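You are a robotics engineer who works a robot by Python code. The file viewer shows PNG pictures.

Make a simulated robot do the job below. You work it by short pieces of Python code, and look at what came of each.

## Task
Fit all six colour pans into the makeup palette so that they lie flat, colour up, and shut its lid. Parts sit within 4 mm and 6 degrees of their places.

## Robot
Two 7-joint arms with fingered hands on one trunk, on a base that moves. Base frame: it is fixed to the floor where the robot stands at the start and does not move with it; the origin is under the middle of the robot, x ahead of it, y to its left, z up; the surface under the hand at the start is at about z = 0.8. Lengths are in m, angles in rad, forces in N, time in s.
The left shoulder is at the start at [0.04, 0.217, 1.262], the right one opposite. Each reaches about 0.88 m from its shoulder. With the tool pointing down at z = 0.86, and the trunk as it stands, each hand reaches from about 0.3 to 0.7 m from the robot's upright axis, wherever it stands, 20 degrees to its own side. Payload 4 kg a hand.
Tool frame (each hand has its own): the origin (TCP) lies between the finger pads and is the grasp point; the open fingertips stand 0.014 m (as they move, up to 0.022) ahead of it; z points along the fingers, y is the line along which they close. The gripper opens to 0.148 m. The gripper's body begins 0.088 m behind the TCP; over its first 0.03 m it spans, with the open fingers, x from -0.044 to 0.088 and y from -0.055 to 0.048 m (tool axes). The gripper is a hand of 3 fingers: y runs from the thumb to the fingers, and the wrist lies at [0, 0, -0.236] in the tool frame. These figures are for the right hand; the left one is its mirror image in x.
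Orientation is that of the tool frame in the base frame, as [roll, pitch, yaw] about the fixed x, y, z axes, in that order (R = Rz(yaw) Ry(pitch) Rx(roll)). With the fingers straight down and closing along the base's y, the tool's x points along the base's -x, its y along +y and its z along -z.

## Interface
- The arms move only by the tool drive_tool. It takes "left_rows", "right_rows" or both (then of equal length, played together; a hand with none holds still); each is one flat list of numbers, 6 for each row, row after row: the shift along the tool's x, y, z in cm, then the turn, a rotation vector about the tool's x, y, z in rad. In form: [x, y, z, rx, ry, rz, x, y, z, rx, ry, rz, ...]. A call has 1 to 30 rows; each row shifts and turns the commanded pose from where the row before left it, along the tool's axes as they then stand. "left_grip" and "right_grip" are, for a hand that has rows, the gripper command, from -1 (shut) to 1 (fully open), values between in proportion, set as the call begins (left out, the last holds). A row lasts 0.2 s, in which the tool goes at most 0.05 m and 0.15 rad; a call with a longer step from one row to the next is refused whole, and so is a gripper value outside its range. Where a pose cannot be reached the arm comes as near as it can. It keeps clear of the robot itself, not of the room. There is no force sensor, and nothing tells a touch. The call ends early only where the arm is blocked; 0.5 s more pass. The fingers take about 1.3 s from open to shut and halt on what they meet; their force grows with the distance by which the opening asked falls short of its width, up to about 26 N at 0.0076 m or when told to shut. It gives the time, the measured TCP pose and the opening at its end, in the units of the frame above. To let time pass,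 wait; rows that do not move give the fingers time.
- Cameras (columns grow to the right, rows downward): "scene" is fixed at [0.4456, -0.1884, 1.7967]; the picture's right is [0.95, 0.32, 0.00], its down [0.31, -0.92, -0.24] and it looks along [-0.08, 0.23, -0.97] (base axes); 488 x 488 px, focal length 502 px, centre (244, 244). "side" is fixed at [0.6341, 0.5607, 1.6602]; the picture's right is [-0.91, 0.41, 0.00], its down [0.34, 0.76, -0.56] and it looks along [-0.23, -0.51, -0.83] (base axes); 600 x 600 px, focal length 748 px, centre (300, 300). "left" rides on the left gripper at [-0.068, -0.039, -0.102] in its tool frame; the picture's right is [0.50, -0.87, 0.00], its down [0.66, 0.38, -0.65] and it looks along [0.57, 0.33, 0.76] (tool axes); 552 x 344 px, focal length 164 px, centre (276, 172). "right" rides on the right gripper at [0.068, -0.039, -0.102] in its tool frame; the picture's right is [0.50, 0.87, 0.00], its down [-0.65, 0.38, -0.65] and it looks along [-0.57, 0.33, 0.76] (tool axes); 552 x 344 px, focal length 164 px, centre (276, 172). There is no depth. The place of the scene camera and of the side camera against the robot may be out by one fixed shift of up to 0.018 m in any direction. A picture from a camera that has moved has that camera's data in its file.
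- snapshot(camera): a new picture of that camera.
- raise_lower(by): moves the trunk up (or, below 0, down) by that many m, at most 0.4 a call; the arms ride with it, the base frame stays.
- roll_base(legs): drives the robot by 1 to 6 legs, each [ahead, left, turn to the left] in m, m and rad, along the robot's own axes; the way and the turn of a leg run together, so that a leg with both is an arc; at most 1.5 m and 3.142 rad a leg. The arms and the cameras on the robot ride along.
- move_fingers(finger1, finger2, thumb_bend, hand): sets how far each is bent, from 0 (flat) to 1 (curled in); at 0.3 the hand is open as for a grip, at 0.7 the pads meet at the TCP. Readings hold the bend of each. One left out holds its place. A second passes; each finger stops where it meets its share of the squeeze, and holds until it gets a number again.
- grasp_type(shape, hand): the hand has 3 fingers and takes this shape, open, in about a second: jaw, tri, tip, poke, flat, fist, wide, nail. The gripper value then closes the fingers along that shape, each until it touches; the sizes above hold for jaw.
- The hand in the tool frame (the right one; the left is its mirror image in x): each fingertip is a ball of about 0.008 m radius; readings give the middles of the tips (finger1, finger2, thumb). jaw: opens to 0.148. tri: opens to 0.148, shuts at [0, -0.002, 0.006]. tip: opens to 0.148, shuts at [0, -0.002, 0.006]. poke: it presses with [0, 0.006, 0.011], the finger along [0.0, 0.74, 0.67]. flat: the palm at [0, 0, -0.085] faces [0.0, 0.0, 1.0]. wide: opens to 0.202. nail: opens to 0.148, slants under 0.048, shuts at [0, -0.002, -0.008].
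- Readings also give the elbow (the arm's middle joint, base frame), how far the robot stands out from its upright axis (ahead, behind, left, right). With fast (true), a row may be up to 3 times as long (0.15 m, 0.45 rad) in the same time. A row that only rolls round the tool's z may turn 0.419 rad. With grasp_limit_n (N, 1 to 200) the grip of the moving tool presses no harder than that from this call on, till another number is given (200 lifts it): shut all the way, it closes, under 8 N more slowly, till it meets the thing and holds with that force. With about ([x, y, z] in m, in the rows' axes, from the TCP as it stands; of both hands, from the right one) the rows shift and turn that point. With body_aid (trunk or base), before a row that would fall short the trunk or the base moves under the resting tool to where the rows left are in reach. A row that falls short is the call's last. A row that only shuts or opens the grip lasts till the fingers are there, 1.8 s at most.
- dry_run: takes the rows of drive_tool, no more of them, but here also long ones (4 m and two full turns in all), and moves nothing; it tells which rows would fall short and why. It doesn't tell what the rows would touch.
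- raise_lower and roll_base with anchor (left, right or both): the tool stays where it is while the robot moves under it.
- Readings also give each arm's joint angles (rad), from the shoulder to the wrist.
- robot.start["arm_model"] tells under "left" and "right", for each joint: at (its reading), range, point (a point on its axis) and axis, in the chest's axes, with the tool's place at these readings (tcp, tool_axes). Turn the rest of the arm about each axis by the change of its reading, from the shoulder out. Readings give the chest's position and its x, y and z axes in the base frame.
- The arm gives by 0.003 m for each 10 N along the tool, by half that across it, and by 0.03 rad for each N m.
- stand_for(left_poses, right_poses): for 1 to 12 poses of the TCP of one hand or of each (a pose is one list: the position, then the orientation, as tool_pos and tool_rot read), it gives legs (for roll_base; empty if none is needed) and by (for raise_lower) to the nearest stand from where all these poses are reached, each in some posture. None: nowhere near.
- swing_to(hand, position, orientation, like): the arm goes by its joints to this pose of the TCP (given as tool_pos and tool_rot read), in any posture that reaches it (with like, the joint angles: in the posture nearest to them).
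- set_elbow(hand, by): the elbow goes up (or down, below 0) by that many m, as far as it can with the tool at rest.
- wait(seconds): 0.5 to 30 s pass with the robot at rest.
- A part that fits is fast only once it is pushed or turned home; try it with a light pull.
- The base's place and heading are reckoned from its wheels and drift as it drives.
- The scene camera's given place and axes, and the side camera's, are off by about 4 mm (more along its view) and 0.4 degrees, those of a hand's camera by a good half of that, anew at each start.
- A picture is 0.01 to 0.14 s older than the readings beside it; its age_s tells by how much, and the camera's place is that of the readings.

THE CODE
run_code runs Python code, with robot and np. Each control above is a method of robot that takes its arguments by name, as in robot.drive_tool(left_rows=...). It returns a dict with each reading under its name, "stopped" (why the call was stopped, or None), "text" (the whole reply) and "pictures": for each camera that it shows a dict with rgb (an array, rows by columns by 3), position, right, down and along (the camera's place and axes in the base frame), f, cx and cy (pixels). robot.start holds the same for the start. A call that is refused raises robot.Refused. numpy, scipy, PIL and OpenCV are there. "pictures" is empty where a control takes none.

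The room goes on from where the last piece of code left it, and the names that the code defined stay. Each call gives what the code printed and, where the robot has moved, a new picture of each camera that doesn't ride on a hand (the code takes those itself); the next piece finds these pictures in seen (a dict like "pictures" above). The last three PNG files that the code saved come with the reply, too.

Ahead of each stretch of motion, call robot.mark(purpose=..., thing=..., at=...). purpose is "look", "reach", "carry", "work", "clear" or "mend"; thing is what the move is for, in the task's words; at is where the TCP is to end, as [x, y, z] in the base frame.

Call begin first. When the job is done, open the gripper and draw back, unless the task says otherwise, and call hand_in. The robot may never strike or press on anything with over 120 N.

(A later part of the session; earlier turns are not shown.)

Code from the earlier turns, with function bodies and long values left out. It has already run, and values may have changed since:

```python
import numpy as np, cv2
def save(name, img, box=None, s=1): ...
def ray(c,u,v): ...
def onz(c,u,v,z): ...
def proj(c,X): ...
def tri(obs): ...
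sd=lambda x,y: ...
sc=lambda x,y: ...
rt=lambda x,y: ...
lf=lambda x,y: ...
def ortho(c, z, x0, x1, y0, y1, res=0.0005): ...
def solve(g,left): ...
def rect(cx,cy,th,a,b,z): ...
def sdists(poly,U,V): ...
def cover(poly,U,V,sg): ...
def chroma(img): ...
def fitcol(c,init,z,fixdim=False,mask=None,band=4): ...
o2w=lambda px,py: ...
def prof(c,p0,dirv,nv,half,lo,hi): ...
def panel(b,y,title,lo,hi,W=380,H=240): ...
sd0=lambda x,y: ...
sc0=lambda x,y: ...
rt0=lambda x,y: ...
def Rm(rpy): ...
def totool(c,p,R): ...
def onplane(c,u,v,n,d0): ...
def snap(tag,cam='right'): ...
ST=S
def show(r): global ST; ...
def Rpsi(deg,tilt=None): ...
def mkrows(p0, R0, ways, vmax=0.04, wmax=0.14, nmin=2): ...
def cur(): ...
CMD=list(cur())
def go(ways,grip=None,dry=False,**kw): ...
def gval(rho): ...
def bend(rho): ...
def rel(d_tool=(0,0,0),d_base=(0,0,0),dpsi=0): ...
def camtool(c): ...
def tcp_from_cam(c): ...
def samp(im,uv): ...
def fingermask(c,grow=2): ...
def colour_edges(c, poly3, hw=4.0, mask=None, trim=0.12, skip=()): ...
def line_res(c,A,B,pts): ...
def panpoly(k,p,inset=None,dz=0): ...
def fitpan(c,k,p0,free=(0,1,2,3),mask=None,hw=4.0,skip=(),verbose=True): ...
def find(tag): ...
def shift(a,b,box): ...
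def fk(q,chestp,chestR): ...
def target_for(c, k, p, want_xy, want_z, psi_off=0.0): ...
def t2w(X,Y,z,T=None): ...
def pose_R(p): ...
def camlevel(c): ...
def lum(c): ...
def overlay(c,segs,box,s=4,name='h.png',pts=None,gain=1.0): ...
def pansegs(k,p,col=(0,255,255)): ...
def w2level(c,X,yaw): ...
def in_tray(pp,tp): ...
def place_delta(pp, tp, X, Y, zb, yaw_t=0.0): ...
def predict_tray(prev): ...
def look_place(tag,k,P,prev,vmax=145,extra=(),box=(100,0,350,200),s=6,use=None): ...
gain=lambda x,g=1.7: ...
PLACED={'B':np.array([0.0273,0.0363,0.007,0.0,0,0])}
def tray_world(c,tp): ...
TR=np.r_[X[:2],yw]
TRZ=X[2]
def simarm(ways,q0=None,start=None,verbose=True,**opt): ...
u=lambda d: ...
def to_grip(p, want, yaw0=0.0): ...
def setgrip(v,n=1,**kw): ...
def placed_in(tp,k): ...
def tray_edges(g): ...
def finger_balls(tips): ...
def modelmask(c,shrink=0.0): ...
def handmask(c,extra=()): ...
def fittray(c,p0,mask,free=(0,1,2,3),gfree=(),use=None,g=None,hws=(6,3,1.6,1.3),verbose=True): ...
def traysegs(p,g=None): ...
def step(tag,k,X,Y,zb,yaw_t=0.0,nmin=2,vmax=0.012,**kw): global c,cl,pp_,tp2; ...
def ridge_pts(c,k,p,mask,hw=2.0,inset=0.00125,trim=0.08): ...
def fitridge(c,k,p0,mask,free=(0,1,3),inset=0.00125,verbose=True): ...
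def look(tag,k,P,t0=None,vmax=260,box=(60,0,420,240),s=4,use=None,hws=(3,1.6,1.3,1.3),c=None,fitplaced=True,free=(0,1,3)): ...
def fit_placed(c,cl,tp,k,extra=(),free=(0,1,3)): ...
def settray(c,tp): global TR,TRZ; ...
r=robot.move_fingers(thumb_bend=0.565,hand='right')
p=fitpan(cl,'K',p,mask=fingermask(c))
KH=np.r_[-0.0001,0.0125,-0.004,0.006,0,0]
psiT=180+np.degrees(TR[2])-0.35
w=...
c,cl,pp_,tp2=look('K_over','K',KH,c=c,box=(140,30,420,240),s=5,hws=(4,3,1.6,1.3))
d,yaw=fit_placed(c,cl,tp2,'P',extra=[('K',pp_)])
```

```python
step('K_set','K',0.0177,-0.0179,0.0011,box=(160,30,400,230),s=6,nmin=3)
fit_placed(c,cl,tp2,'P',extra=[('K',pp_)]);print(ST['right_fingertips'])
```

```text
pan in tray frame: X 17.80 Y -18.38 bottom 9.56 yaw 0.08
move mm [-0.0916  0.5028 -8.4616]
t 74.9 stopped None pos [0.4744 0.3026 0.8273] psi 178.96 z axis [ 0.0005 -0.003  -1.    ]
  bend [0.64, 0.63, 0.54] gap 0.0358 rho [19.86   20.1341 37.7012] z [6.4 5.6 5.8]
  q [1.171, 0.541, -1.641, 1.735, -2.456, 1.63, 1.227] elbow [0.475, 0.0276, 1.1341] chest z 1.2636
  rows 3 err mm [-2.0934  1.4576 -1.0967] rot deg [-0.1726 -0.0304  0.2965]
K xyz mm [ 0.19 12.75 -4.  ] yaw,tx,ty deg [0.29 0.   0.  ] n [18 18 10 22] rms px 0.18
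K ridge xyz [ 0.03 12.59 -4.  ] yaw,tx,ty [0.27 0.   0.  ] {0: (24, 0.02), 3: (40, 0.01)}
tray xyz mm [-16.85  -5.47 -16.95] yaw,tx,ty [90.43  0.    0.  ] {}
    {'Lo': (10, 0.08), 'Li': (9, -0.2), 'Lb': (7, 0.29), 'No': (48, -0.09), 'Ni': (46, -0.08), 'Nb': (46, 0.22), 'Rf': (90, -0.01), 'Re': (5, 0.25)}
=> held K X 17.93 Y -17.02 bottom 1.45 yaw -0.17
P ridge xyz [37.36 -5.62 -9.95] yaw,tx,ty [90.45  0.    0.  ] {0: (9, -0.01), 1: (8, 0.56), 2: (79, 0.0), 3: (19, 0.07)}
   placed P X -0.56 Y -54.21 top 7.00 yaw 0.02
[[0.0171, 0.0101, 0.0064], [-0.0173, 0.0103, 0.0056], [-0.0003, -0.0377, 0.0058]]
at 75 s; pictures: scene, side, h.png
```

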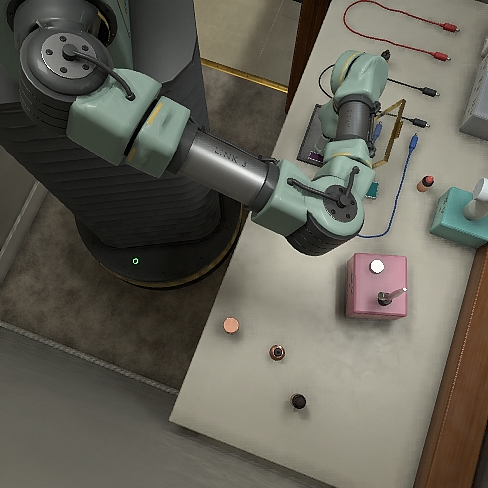

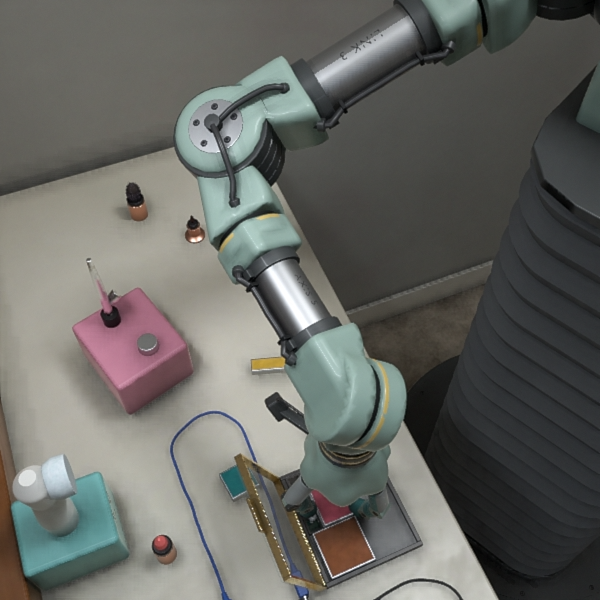

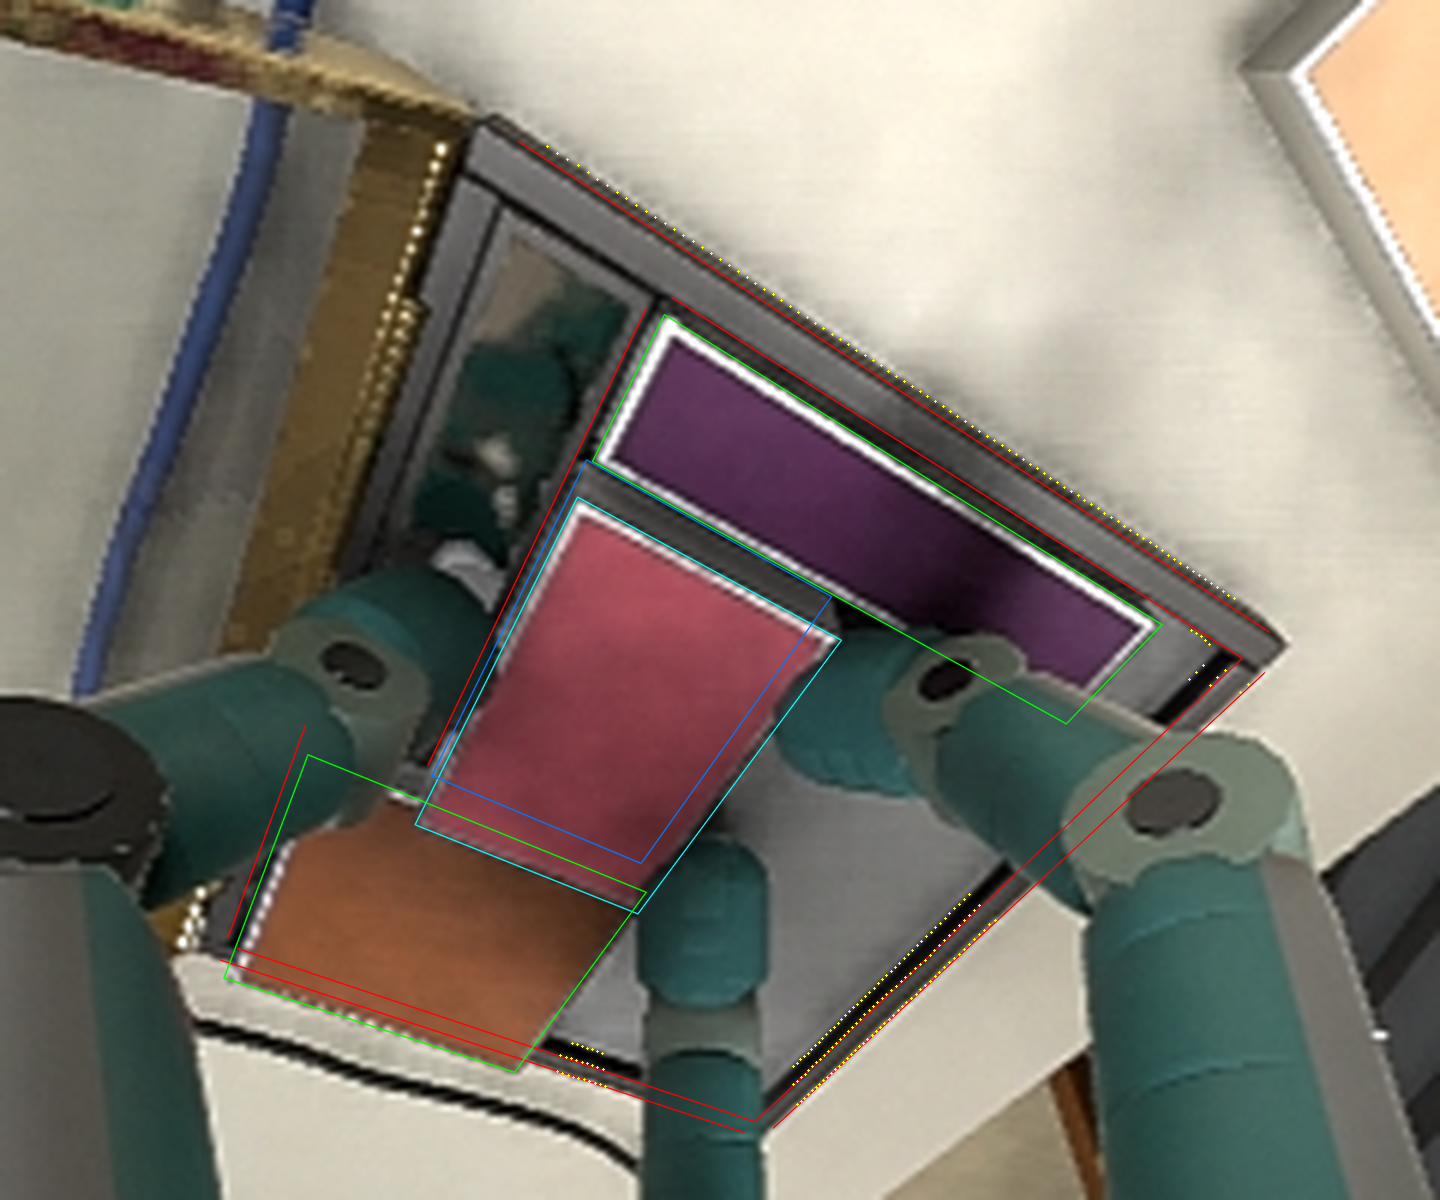

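```python
robot.mark(purpose='clear',thing='pink colour pan',at=[0.465,0.30,0.86])
prev=(CMD[0].copy(),CMD[1].copy(),tp2.copy())
r=robot.move_fingers(finger1=0.62,finger2=0.62,thumb_bend=0.52,hand='right');show(r);print(r['right_fingertips'])
c,cl,pp_,tp2=look('K_rel','K',np.r_[pp_[:2],tp2[2]+0.007,pp_[3]],t0=predict_tray(prev),box=(160,30,400,230),s=6)
fitpan(cl,'K',pp_,mask=fingermask(c),free=range(6));
```

```text
t 75.8 stopped None pos [0.4742 0.3027 0.8273] psi 178.96 z axis [ 0.0005 -0.003  -1.    ]
  bend [0.62, 0.62, 0.52] gap 0.041 rho [21.8057 22.3886 40.2005] z [6.7 5.7 6.7]
  q [1.171, 0.541, -1.641, 1.735, -2.456, 1.63, 1.227] elbow [0.4796, 0.0277, 1.1354] chest z 1.2636
[[0.019, 0.0107, 0.0067], [-0.0195, 0.011, 0.0057], [0.0002, -0.0402, 0.0067]]
K xyz mm [ 0.09 13.   -9.95] yaw,tx,ty deg [0.77 0.   0.  ] n [28 18 19 22] rms px 0.32
K ridge xyz [-0.22 13.3  -9.95] yaw,tx,ty [-0.53  0.    0.  ] {0: (20, 0.09), 1: (26, -1.51), 3: (38, -0.2)}
tray xyz mm [-16.72  -5.19 -16.6 ] yaw,tx,ty [90.4  0.   0. ] {}
    {'Lo': (11, 0.07), 'Li': (9, -0.36), 'Lb': (8, 0.25), 'No': (50, -0.09), 'Ni': (47, -0.09), 'Nb': (47, 0.21), 'Rf': (90, -0.01), 'Re': (6, 0.2)}
=> held K X 18.37 Y -16.63 bottom -4.85 yaw -0.93
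K xyz mm [ 1.28 13.35 -7.7 ] yaw,tx,ty deg [ 0.88 -0.31 -1.63] n [28 18 17 22] rms px 0.11
at 76 s; pictures: scene, side, h.png
```

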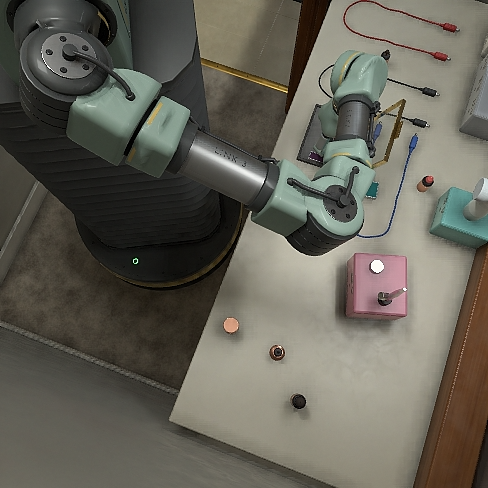

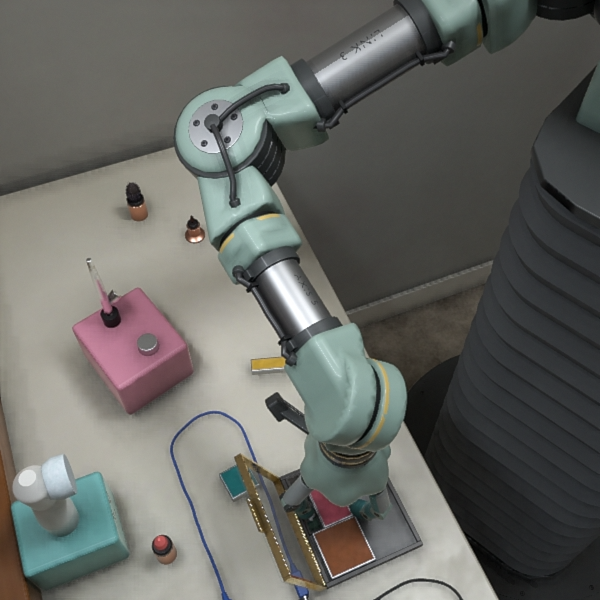

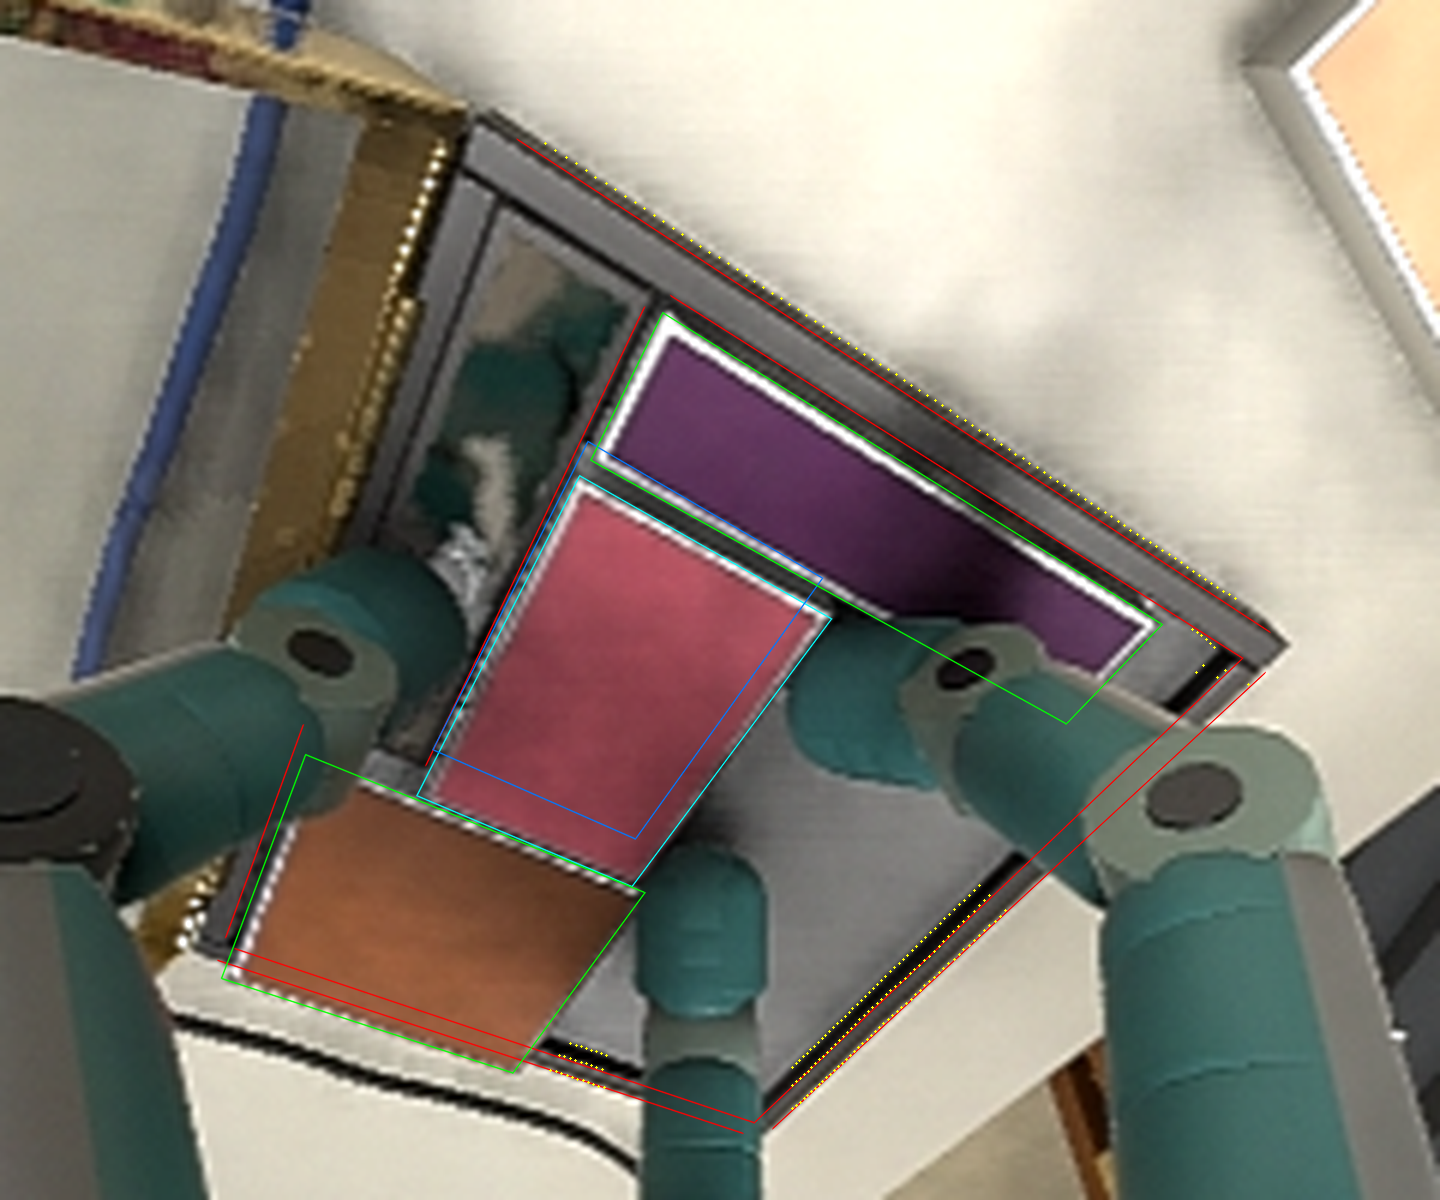

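```python
PLACED['K']=np.array([0.0183,-0.0172,0.007,np.pi/2,0,0]);PLACED['P'][0]=-0.0005
settray(c,tp2)
YP=np.array([0.4805,0.1075]);psiY=251.6
tY=np.r_[YP+0.0072*u(psiY),0.846]
w=[(CMD[0]+[0,0,0.012],CMD[1],0.3),(CMD[0]+[-0.006,-0.004,0.034],CMD[1],0.7),([0.468,0.21,0.872],Rpsi(205)),([0.476,0.115,0.862],Rpsi(245)),(tY,Rpsi(psiY),0.8)]
simarm(w)
robot.mark(purpose='reach',thing='yellow colour pan',at=[float(tY[0]),float(tY[1]),0.815])
go(w,grasp_limit_n=8)
r=robot.move_fingers(thumb_bend=0.595,hand='right');show(r)
c=snap('Y_hover');cl=camlevel(c)
p=fitpan(cl,'Y',w2level(c,[*YP,0.812],np.radians(-18.4)),mask=fingermask(c));pr=fitridge(cl,'Y',p,modelmask(c,.003),free=(0,1,2,3))
overlay(cl,pansegs('Y',p),(156,40,396,220),5)
save('d.png',seen['side']['rgb'],(220,430,440,600),6)
```

```text
tray world [0.4695 0.3189 0.8104] -0.6121405425821114
q end [ 1.3528  1.0566 -1.9433  2.0414 -2.3262  1.3364 -0.0859] 
q min [ 1.1691  0.5342 -1.9433  1.7027 -2.4409  1.3364 -0.0859] 
q max [ 1.367   1.0566 -1.6301  2.069  -2.3237  1.6774  1.2182] 
elbow end [ 0.4427 -0.1452  1.2096] elbow min y -0.145 min z 1.134
t 79.7 stopped None pos [0.4782 0.1016 0.8437] psi -108.45 z axis [-0.0014  0.0021 -1.    ]
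  bend [0.62, 0.62, 0.52] gap 0.0406 rho [21.8057 22.3886 40.2005] z [6.7 5.7 6.7]
  q [1.335, 1.068, -1.923, 2.063, -2.347, 1.351, -0.079] elbow [0.4398, -0.1478, 1.2072] chest z 1.2634
  rows 13 err mm [-0.0273  0.9319 -2.3   ] rot deg [ 0.1228  0.0799 -0.0493]
t 80.6 stopped None pos [0.4783 0.1017 0.8437] psi -108.45 z axis [-0.0014  0.0021 -1.    ]
  bend [0.62, 0.62, 0.59] gap 0.03 rho [23.0972 22.3886 29.4027] z [5.8 5.7 6.3]
  q [1.335, 1.068, -1.923, 2.063, -2.347, 1.351, -0.079] elbow [0.4398, -0.1478, 1.2072] chest z 1.2634
Y xyz mm [ -1.58   2.57 -32.32] yaw,tx,ty deg [0.14 0.   0.  ] n [24  6 24  8] rms px 0.09
Y ridge xyz [ -1.26   3.17 -31.4 ] yaw,tx,ty [0.2 0.  0. ] {0: (42, 0.01), 2: (29, 0.01), 3: (12, 0.02)}
at 81 s; pictures: scene, side, h.png, d.png
```

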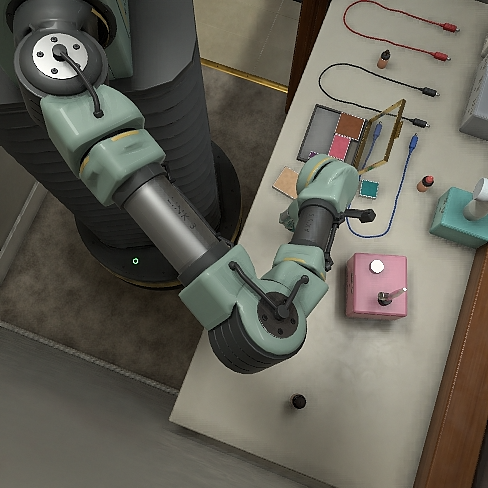

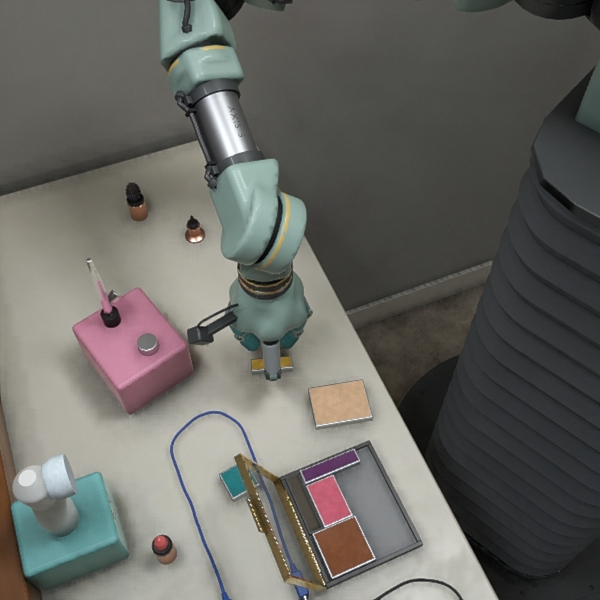

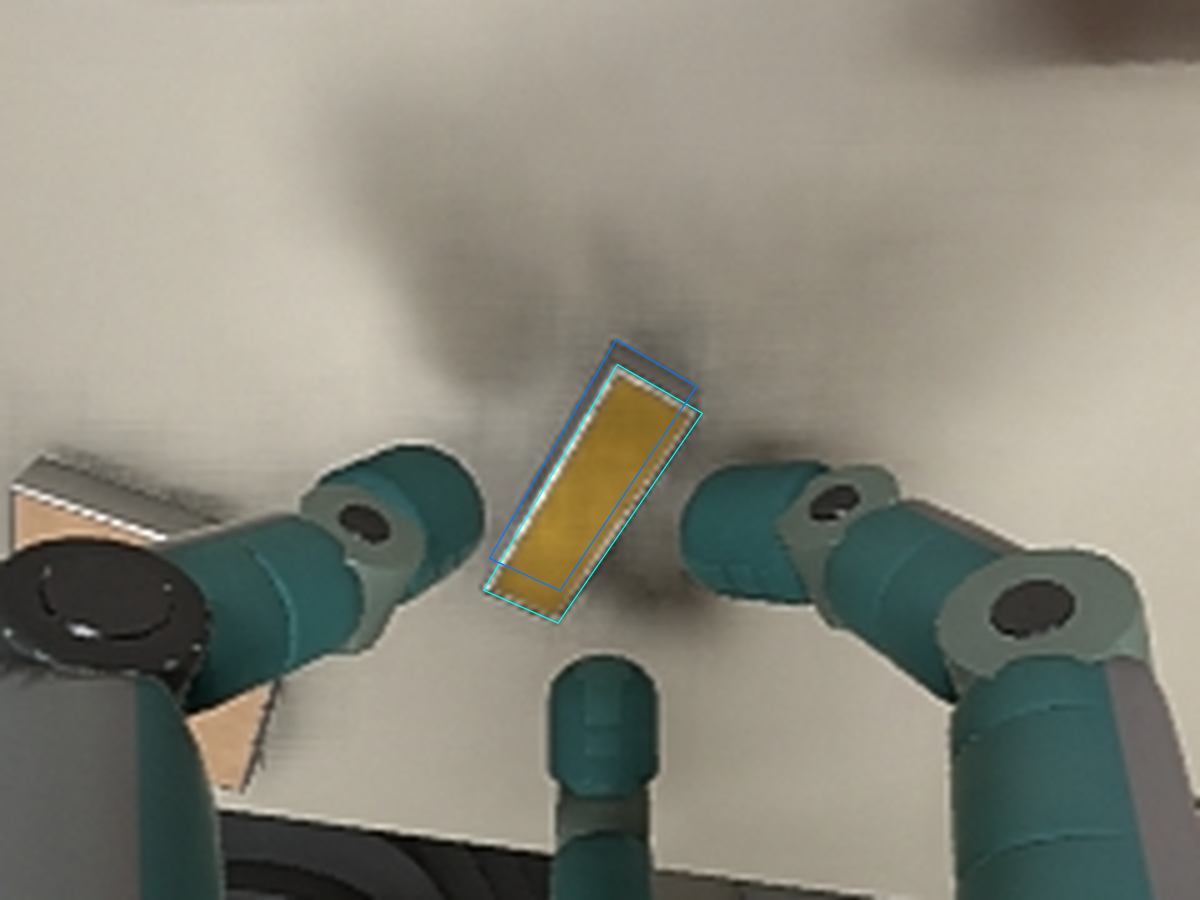

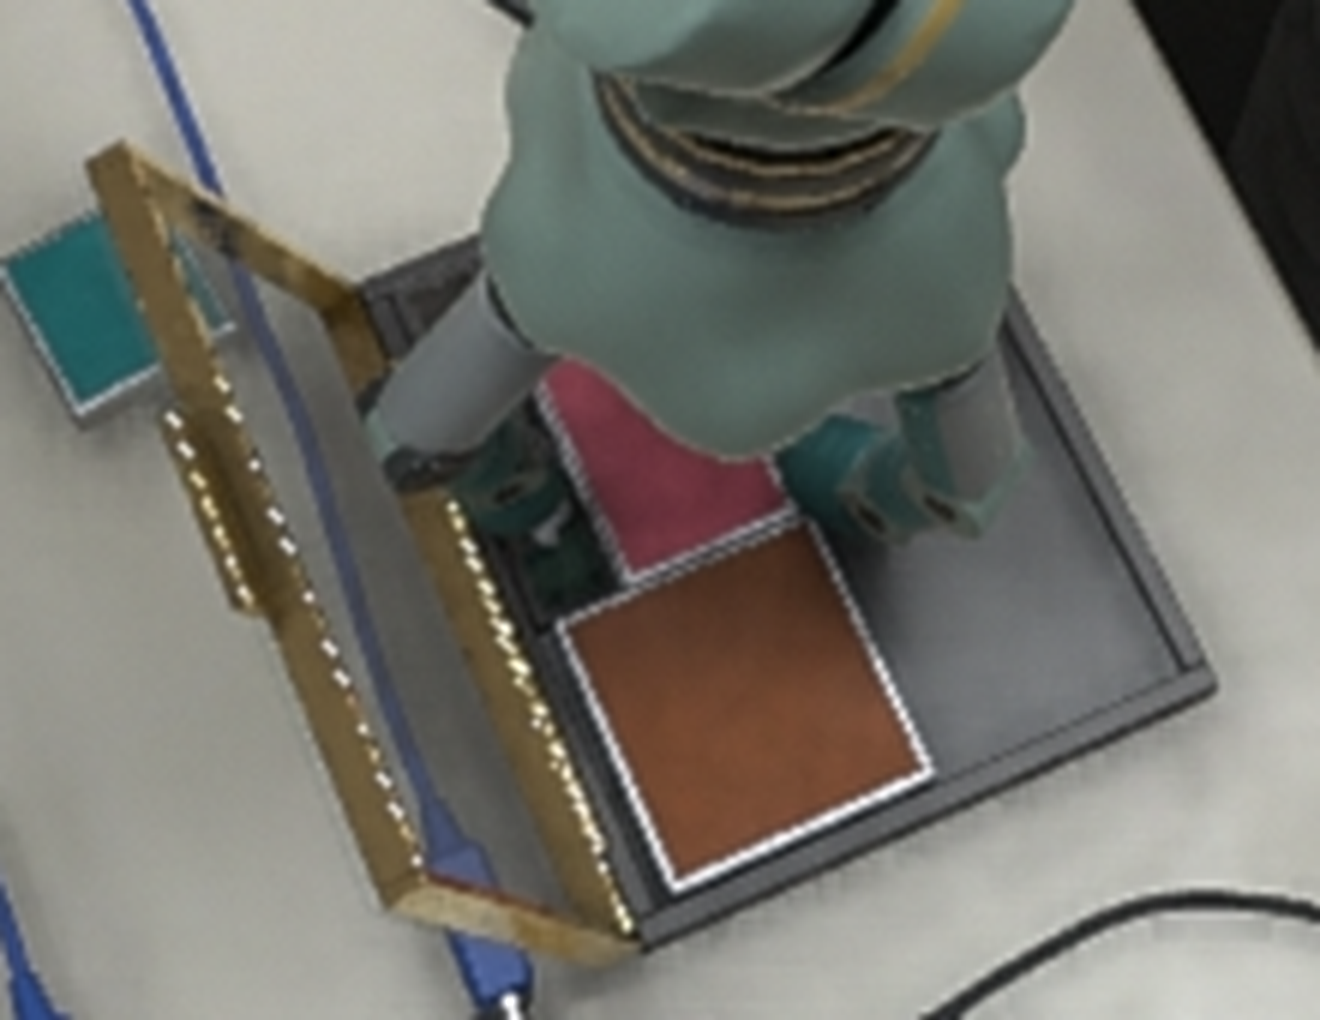

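```python
p[:3]=(p[:3]+pr[:3])/2
tp_,tR=to_grip(p,(0,0.0072,-0.0039));print(tp_)
go([(tp_+[0,0,0.016],tR),(tp_,tR,0.55)],vmax=0.014,grasp_limit_n=4)
print(ST['right_fingertips'])
c=snap('Y_pre');cl=camlevel(c)
p=fitpan(cl,'Y',(0,0.0072,-0.0037,0),mask=fingermask(c));pr=fitridge(cl,'Y',p,modelmask(c,.003),free=(0,1,2,3))
overlay(cl,pansegs('Y',p),(186,70,366,210),7)
```

```text
[0.4755 0.097  0.818 ]
t 81.9 stopped None pos [0.4752 0.098  0.8179] psi -108.45 z axis [-0.0014  0.0021 -1.    ]
  bend [0.62, 0.62, 0.59] gap 0.03 rho [23.0972 22.3886 29.4027] z [5.8 5.7 6.3]
  q [1.297, 1.044, -1.965, 2.019, -2.368, 1.272, -0.037] elbow [0.4448, -0.1404, 1.1956] chest z 1.2631
  rows 4 err mm [-0.3307  0.9973 -0.1435] rot deg [ 0.1227  0.08   -0.1871]
[[0.0202, 0.0112, 0.0058], [-0.0195, 0.011, 0.0057], [-0.0004, -0.0294, 0.0063]]
Y xyz mm [ 0.45  6.51 -4.49] yaw,tx,ty deg [0.2 0.  0. ] n [28  7 18  9] rms px 0.10
Y ridge xyz [ 0.25  6.66 -5.  ] yaw,tx,ty [0.23 0.   0.  ] {0: (31, -0.0), 2: (23, -0.02), 3: (16, -0.0)}
at 82 s; pictures: scene, side, h.png
```

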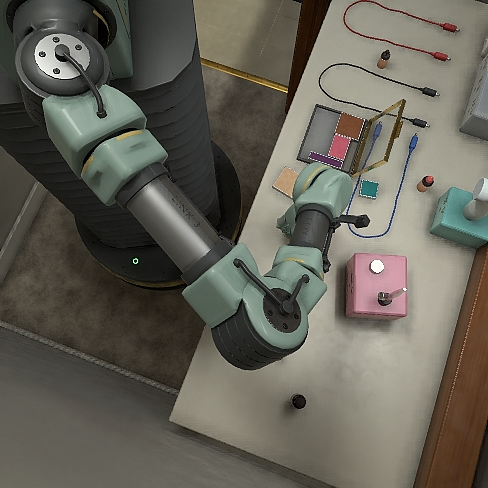

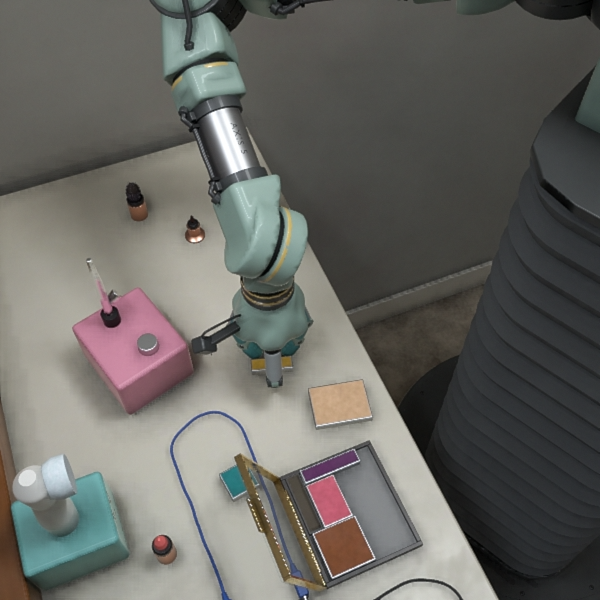

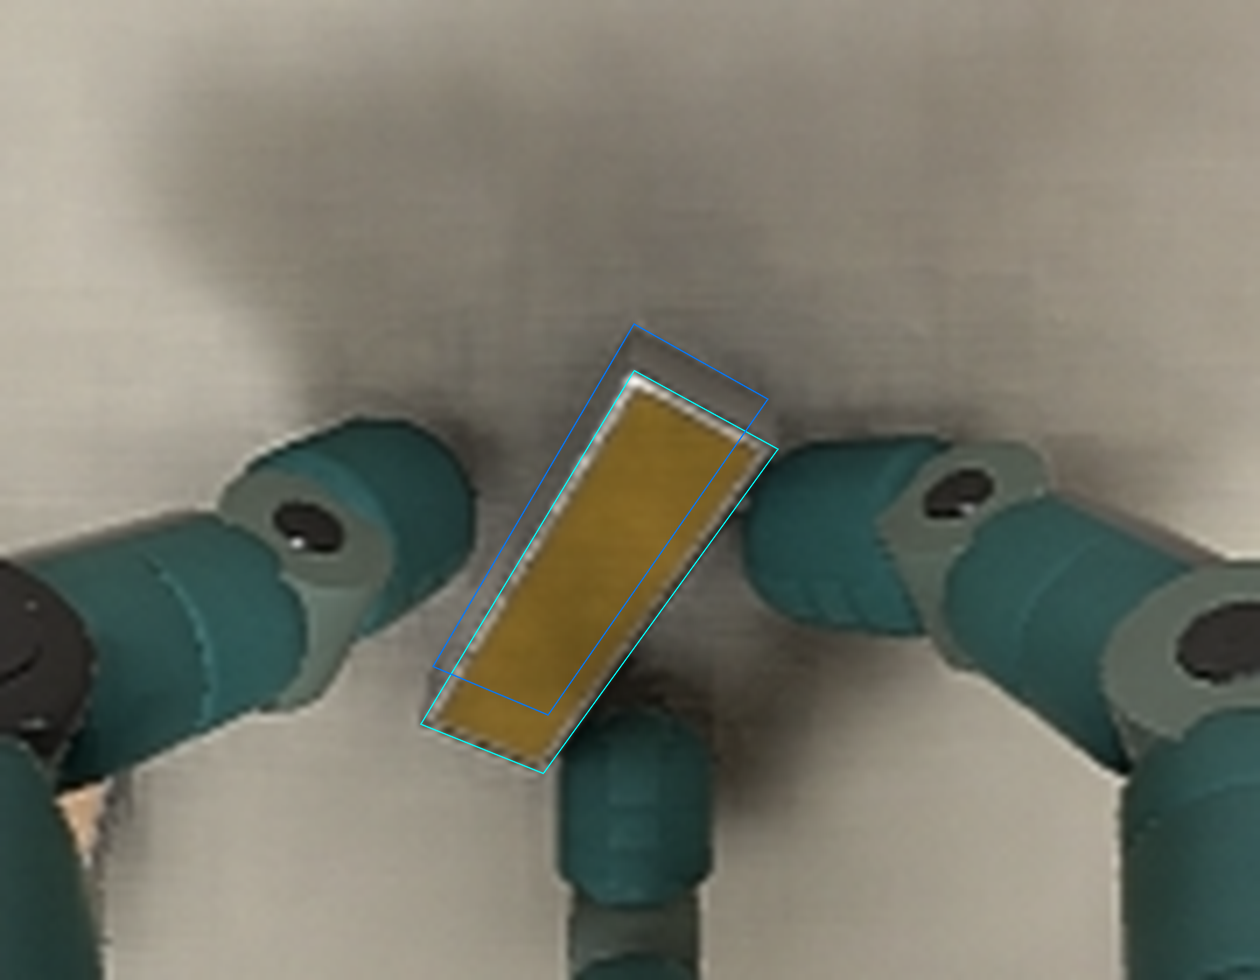

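```python
go([rel((0,0,0.0011))],nmin=1)
r=robot.move_fingers(thumb_bend=0.665,hand='right');show(r);print(r['right_fingertips'])
c=snap('Y_grip');cl=camlevel(c)
p=fitpan(cl,'Y',(0,0.003,-0.0037,0),mask=fingermask(c));pr=fitridge(cl,'Y',p,modelmask(c,.003),free=(0,1,2,3))
robot.mark(purpose='carry',thing='yellow colour pan',at=[0.421,0.283,0.825])
go([(CMD[0]+[0,0,0.016],CMD[1])],vmax=0.008);print(ST['right_fingertips'])
c=snap('Y_lift');cl=camlevel(c)
p=fitpan(cl,'Y',p,mask=fingermask(c));pr=fitridge(cl,'Y',p,modelmask(c,.003))
overlay(cl,pansegs('Y',p),(186,70,366,210),7)
```

```text
t 82.6 stopped None pos [0.4747 0.0996 0.8153] psi -108.45 z axis [-0.0014  0.0021 -1.    ]
  bend [0.62, 0.62, 0.59] gap 0.03 rho [23.0972 22.3886 29.4027] z [5.8 5.7 6.3]
  q [1.293, 1.044, -1.965, 2.016, -2.37, 1.271, -0.037] elbow [0.4448, -0.1404, 1.1956] chest z 1.2631
  rows 2 err mm [-0.8307  2.5973 -1.6435] rot deg [ 0.1227  0.08   -0.1871]
t 83.4 stopped None pos [0.4748 0.1    0.8156] psi -108.39 z axis [-0.0008  0.004  -1.    ]
  bend [0.62, 0.62, 0.62] gap 0.0273 rho [23.0972 22.9613 25.6   ] z [5.8 5.6 6.5]
  q [1.293, 1.044, -1.963, 2.018, -2.37, 1.269, -0.037] elbow [0.4448, -0.1404, 1.1956] chest z 1.2631
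[[0.0202, 0.0112, 0.0058], [-0.0201, 0.0111, 0.0056], [0.0, -0.0256, 0.0065]]
Y xyz mm [ 0.59  6.03 -3.2 ] yaw,tx,ty deg [0.57 0.   0.  ] n [28  7 16  9] rms px 0.10
Y ridge xyz [ 0.28  6.15 -4.06] yaw,tx,ty [0.12 0.   0.  ] {0: (26, 0.01), 2: (18, -0.0), 3: (16, -0.01)}
t 84.8 stopped None pos [0.4757 0.0984 0.8324] psi -108.45 z axis [-0.0014  0.0021 -1.    ]
  bend [0.62, 0.62, 0.62] gap 0.0265 rho [23.0972 22.9613 25.4008] z [5.8 5.6 6.7]
  q [1.328, 1.063, -1.958, 2.051, -2.358, 1.307, -0.052] elbow [0.4393, -0.146, 1.2063] chest z 1.2631
  rows 4 err mm [ 0.1693  1.3973 -0.5435] rot deg [ 0.1227  0.08   -0.1871]
[[0.0202, 0.0112, 0.0058], [-0.0201, 0.0111, 0.0056], [0.0002, -0.0254, 0.0067]]
Y xyz mm [-14.76   6.17 -22.  ] yaw,tx,ty deg [0.14 0.   0.  ] n [ 4  0 20  0] rms px 0.25
Traceback (most recent call last):
  File "code63", line 9, in <module>
    p=fitpan(cl,'Y',p,mask=fingermask(c));pr=fitridge(cl,'Y',p,modelmask(c,.003))
                                             ~~~~~~~~^^^^^^^^^^^^^^^^^^^^^^^^^^^^
  File "code50", line 19, in fitridge
    E=ridge_pts(c,k,p,mask,hw,inset);idx=E[:,0].astype(int)
                                         ~^^^^^
IndexError: too many indices for array: array is 1-dimensional, but 2 were indexed
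at 85 s; pictures: scene, side
```

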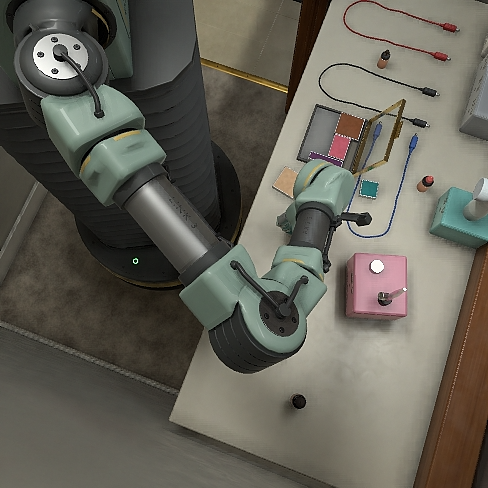

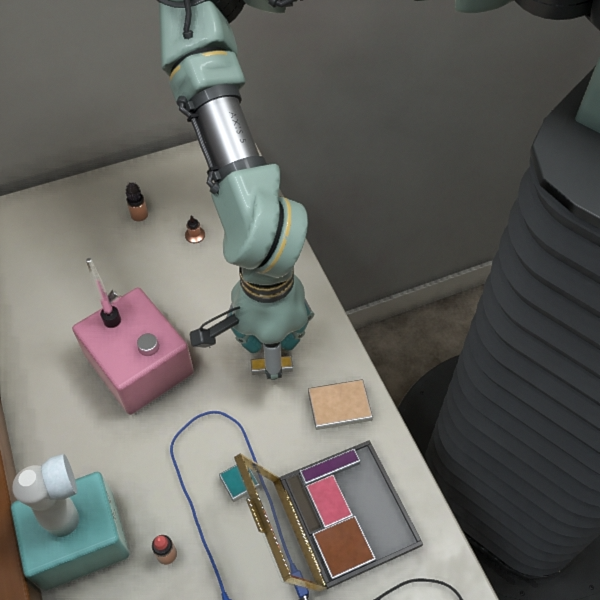

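```python
robot.mark(purpose='mend',thing='yellow colour pan',at=[0.4755,0.098,0.817])
cl=camlevel(find('Y_lift'));p=fitpan(cl,'Y',(0.0005,0.006,-0.020,0),mask=fingermask(find('Y_lift')))
tp_,tR=to_grip(p,(0,0.0056,-0.0046));print(tp_,tp_-CMD[0])
go([(tp_,tR)],vmax=0.008)
c=snap('Y_pre2');cl=camlevel(c)
p=fitpan(cl,'Y',(0,0.0056,-0.0044,0),mask=fingermask(c));pr=fitridge(cl,'Y',p,modelmask(c,.003),free=(0,1,2,3))
if -0.0049<p[2]<-0.0037:
    r=robot.move_fingers(thumb_bend=0.665,hand='right');show(r);print(r['right_fingertips'])
    c=snap('Y_grip2');cl=camlevel(c)
    p=fitpan(cl,'Y',(0,0.003,p[2],0),mask=fingermask(c));pr=fitridge(cl,'Y',p,modelmask(c,.003),free=(0,1,2,3))
overlay(cl,pansegs('Y',p),(186,70,366,210),7)
```

```text
Y xyz mm [ -0.24   6.87 -19.71] yaw,tx,ty deg [0.11 0.   0.  ] n [12  7 25  8] rms px 0.11
[0.4757 0.0983 0.8178] [ 0.0002  0.0013 -0.0151]
t 85.7 stopped None pos [0.4749 0.0999 0.8173] psi -107.93 z axis [-0.0014 -0.0012 -1.    ]
  bend [0.62, 0.62, 0.62] gap 0.0265 rho [23.0972 22.9613 25.4008] z [5.8 5.6 6.7]
  q [1.295, 1.045, -1.96, 2.021, -2.368, 1.278, -0.049] elbow [0.4398, -0.1399, 1.1979] chest z 1.2631
  rows 3 err mm [-0.8089  1.6188 -0.5356] rot deg [-0.069   0.0827  0.2217]
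Y xyz mm [ 1.04  5.96 -5.59] yaw,tx,ty deg [-0.21  0.    0.  ] n [20  7 18  9] rms px 0.12
Y ridge xyz [ 1.09  6.36 -5.4 ] yaw,tx,ty [-0.46  0.    0.  ] {0: (21, 0.03), 2: (20, 0.01), 3: (16, 0.0)}
at 86 s; pictures: scene, side, h.png
```

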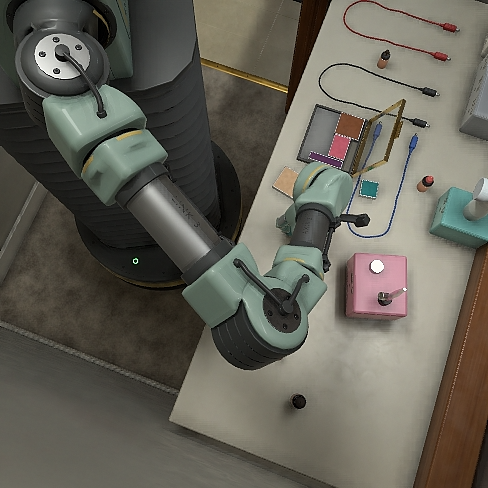

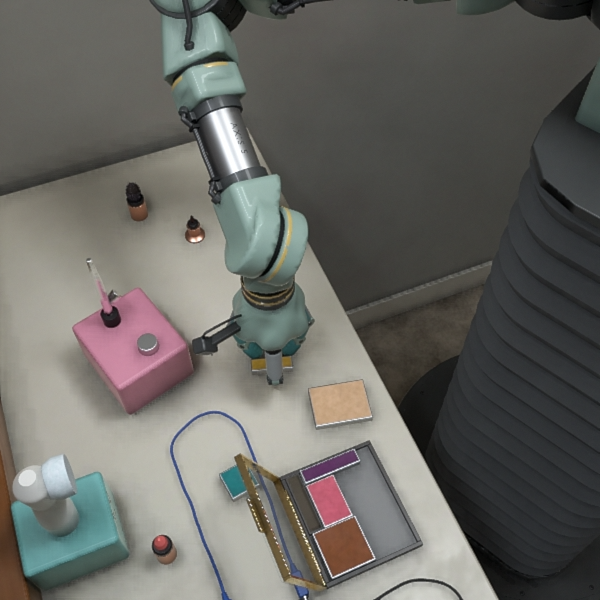

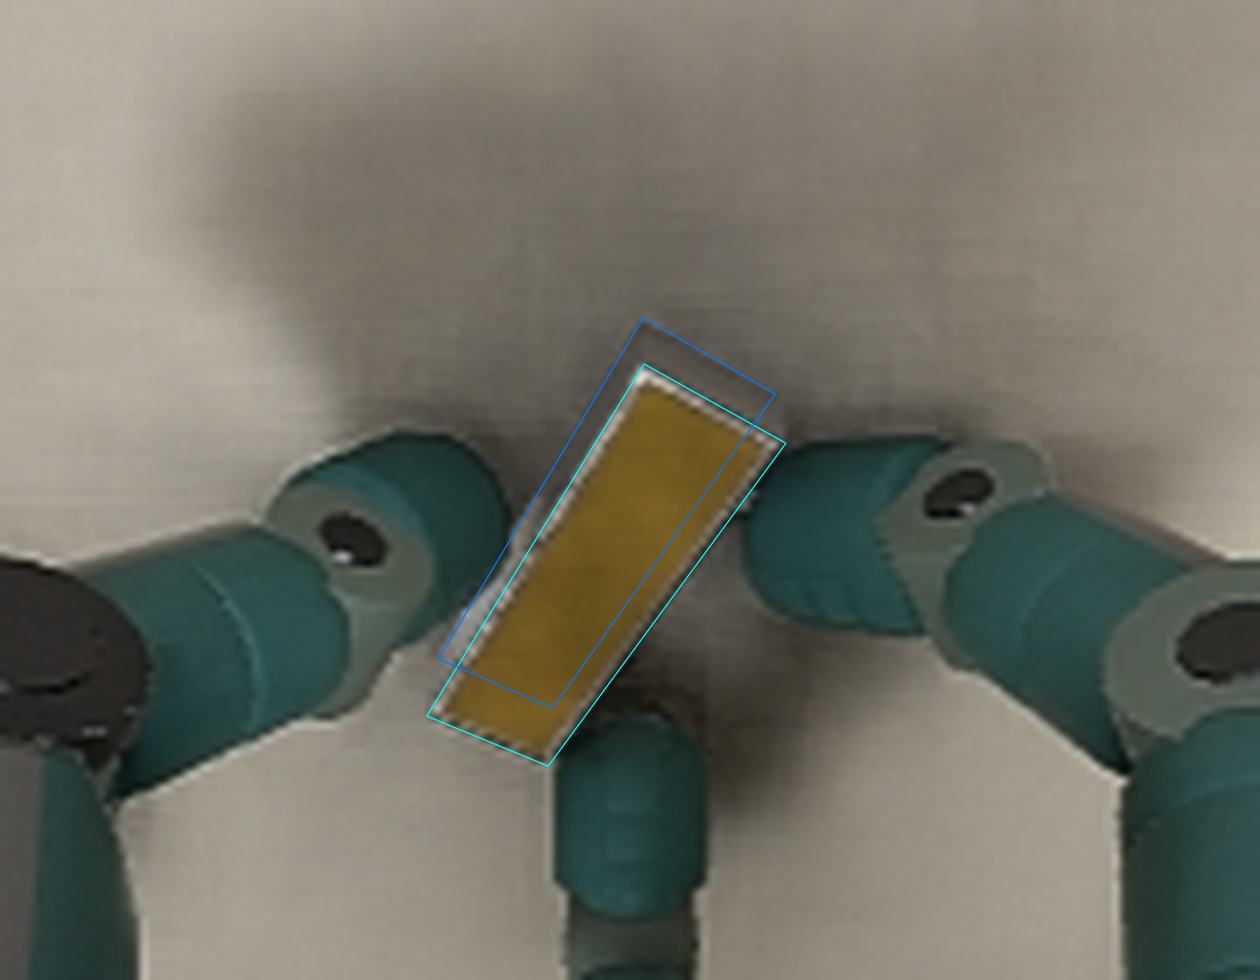

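```python
go([rel((0,0,0.0008))],nmin=1)
r=robot.move_fingers(thumb_bend=0.665,hand='right');show(r);print(r['right_fingertips'])
c=snap('Y_grip2');cl=camlevel(c)
p=fitpan(cl,'Y',(0.001,0.003,-0.0045,0),mask=fingermask(c));pr=fitridge(cl,'Y',p,modelmask(c,.003),free=(0,1,2,3))
t=np.array(r['right_fingertips']);span=t[:2,1].mean()-t[2,1];print('span',span)
if span<0.0318:
    robot.mark(purpose='carry',thing='yellow colour pan',at=[0.421,0.283,0.825])
    go([(CMD[0]+[0,0,0.016],CMD[1])],vmax=0.008);print(ST['right_fingertips'])
    c=snap('Y_lift2');cl=camlevel(c)
    p=fitpan(cl,'Y',p,mask=fingermask(c))
overlay(cl,pansegs('Y',p),(186,70,366,210),7)
```

```text
t 86.4 stopped None pos [0.4745 0.0978 0.8171] psi -107.93 z axis [-0.0014 -0.0012 -1.    ]
  bend [0.62, 0.62, 0.62] gap 0.0265 rho [23.0972 22.9613 25.4008] z [5.8 5.6 6.7]
  q [1.295, 1.047, -1.96, 2.019, -2.368, 1.276, -0.051] elbow [0.4436, -0.1453, 1.1957] chest z 1.2631
  rows 2 err mm [-1.2089 -0.4812  0.0644] rot deg [-0.069   0.0827  0.2217]
t 87.8 stopped None pos [0.4743 0.0981 0.817 ] psi -107.93 z axis [-0.0014 -0.0012 -1.    ]
  bend [0.62, 0.62, 0.65] gap 0.0213 rho [22.6947 22.8827 19.5064] z [5.6 6.1 6.4]
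  q [1.293, 1.045, -1.96, 2.019, -2.368, 1.278, -0.049] elbow [0.4398, -0.1422, 1.1919] chest z 1.2631
[[0.0192, 0.0121, 0.0056], [-0.0189, 0.0129, 0.0061], [0.0005, -0.0195, 0.0064]]
Y xyz mm [ 0.61  2.4  -4.84] yaw,tx,ty deg [0.09 0.   0.  ] n [13  7 14  9] rms px 0.20
Y ridge xyz [-0.    2.35 -6.35] yaw,tx,ty [0.09 0.   0.  ] {0: (30, 0.0), 2: (5, 0.02), 3: (14, -0.01)}
span 0.032
at 88 s; pictures: scene, side, h.png
```

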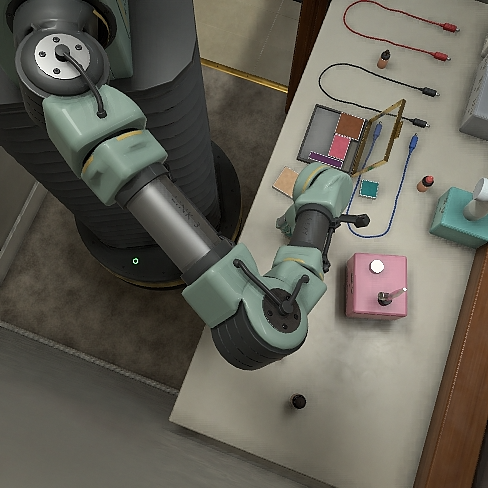

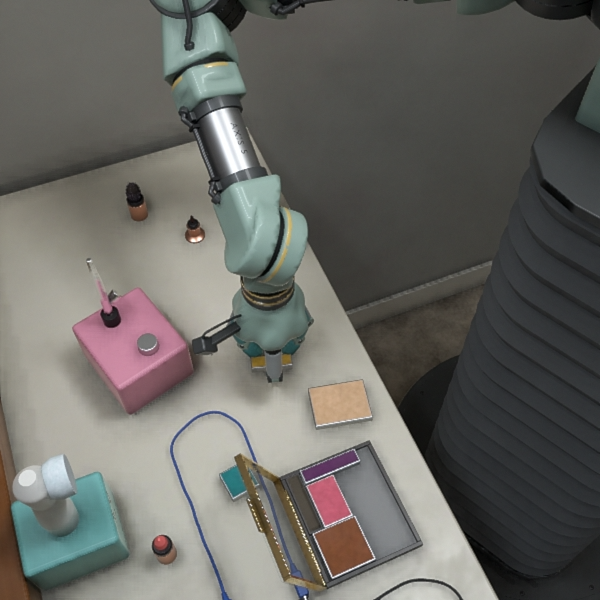

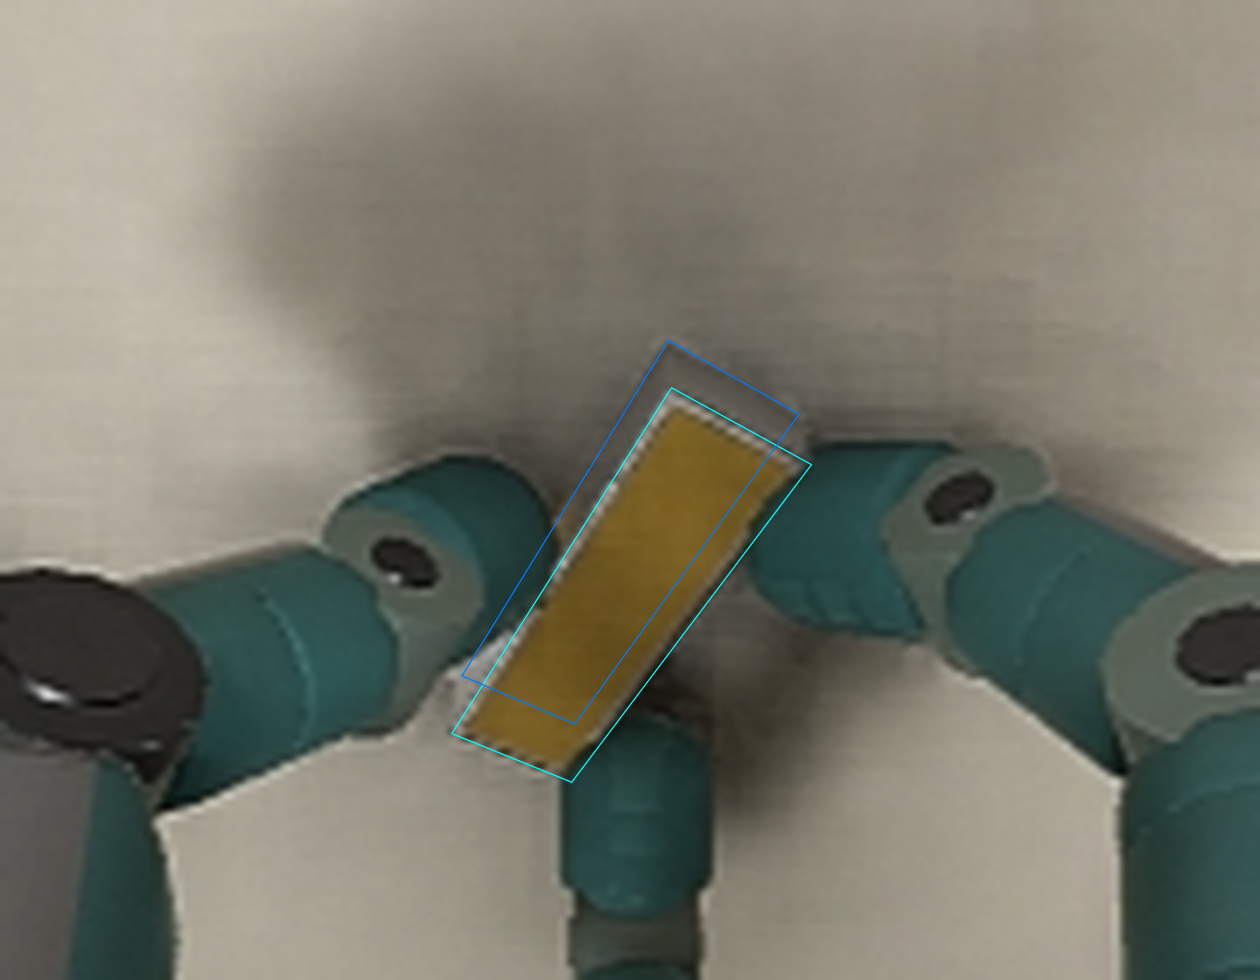

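```python
robot.mark(purpose='carry',thing='yellow colour pan',at=[0.421,0.283,0.825])
go([(CMD[0]+[0,0,0.016],CMD[1])],vmax=0.008);print(ST['right_fingertips'])
c=snap('Y_lift2');cl=camlevel(c)
p=fitpan(cl,'Y',p,mask=fingermask(c))
overlay(cl,pansegs('Y',p),(186,70,366,210),7)
```

```text
t 89.1 stopped None pos [0.4748 0.1005 0.8325] psi -107.93 z axis [ 0.0005 -0.0018 -1.    ]
  bend [0.62, 0.62, 0.66] gap 0.0213 rho [22.4662 22.0592 18.7011] z [6.1 6.4 8.2]
  q [1.326, 1.058, -1.953, 2.049, -2.356, 1.311, -0.063] elbow [0.4437, -0.1479, 1.206] chest z 1.2631
  rows 4 err mm [-0.9089  2.2188 -0.5356] rot deg [-0.1045 -0.0262  0.2216]
[[0.0197, 0.0108, 0.0061], [-0.0194, 0.0105, 0.0064], [0.0002, -0.0187, 0.0082]]
Y xyz mm [ 0.38  2.92 -5.92] yaw,tx,ty deg [0.26 0.   0.  ] n [12  6 14  9] rms px 0.12
at 89 s; pictures: scene, side, h.png
```

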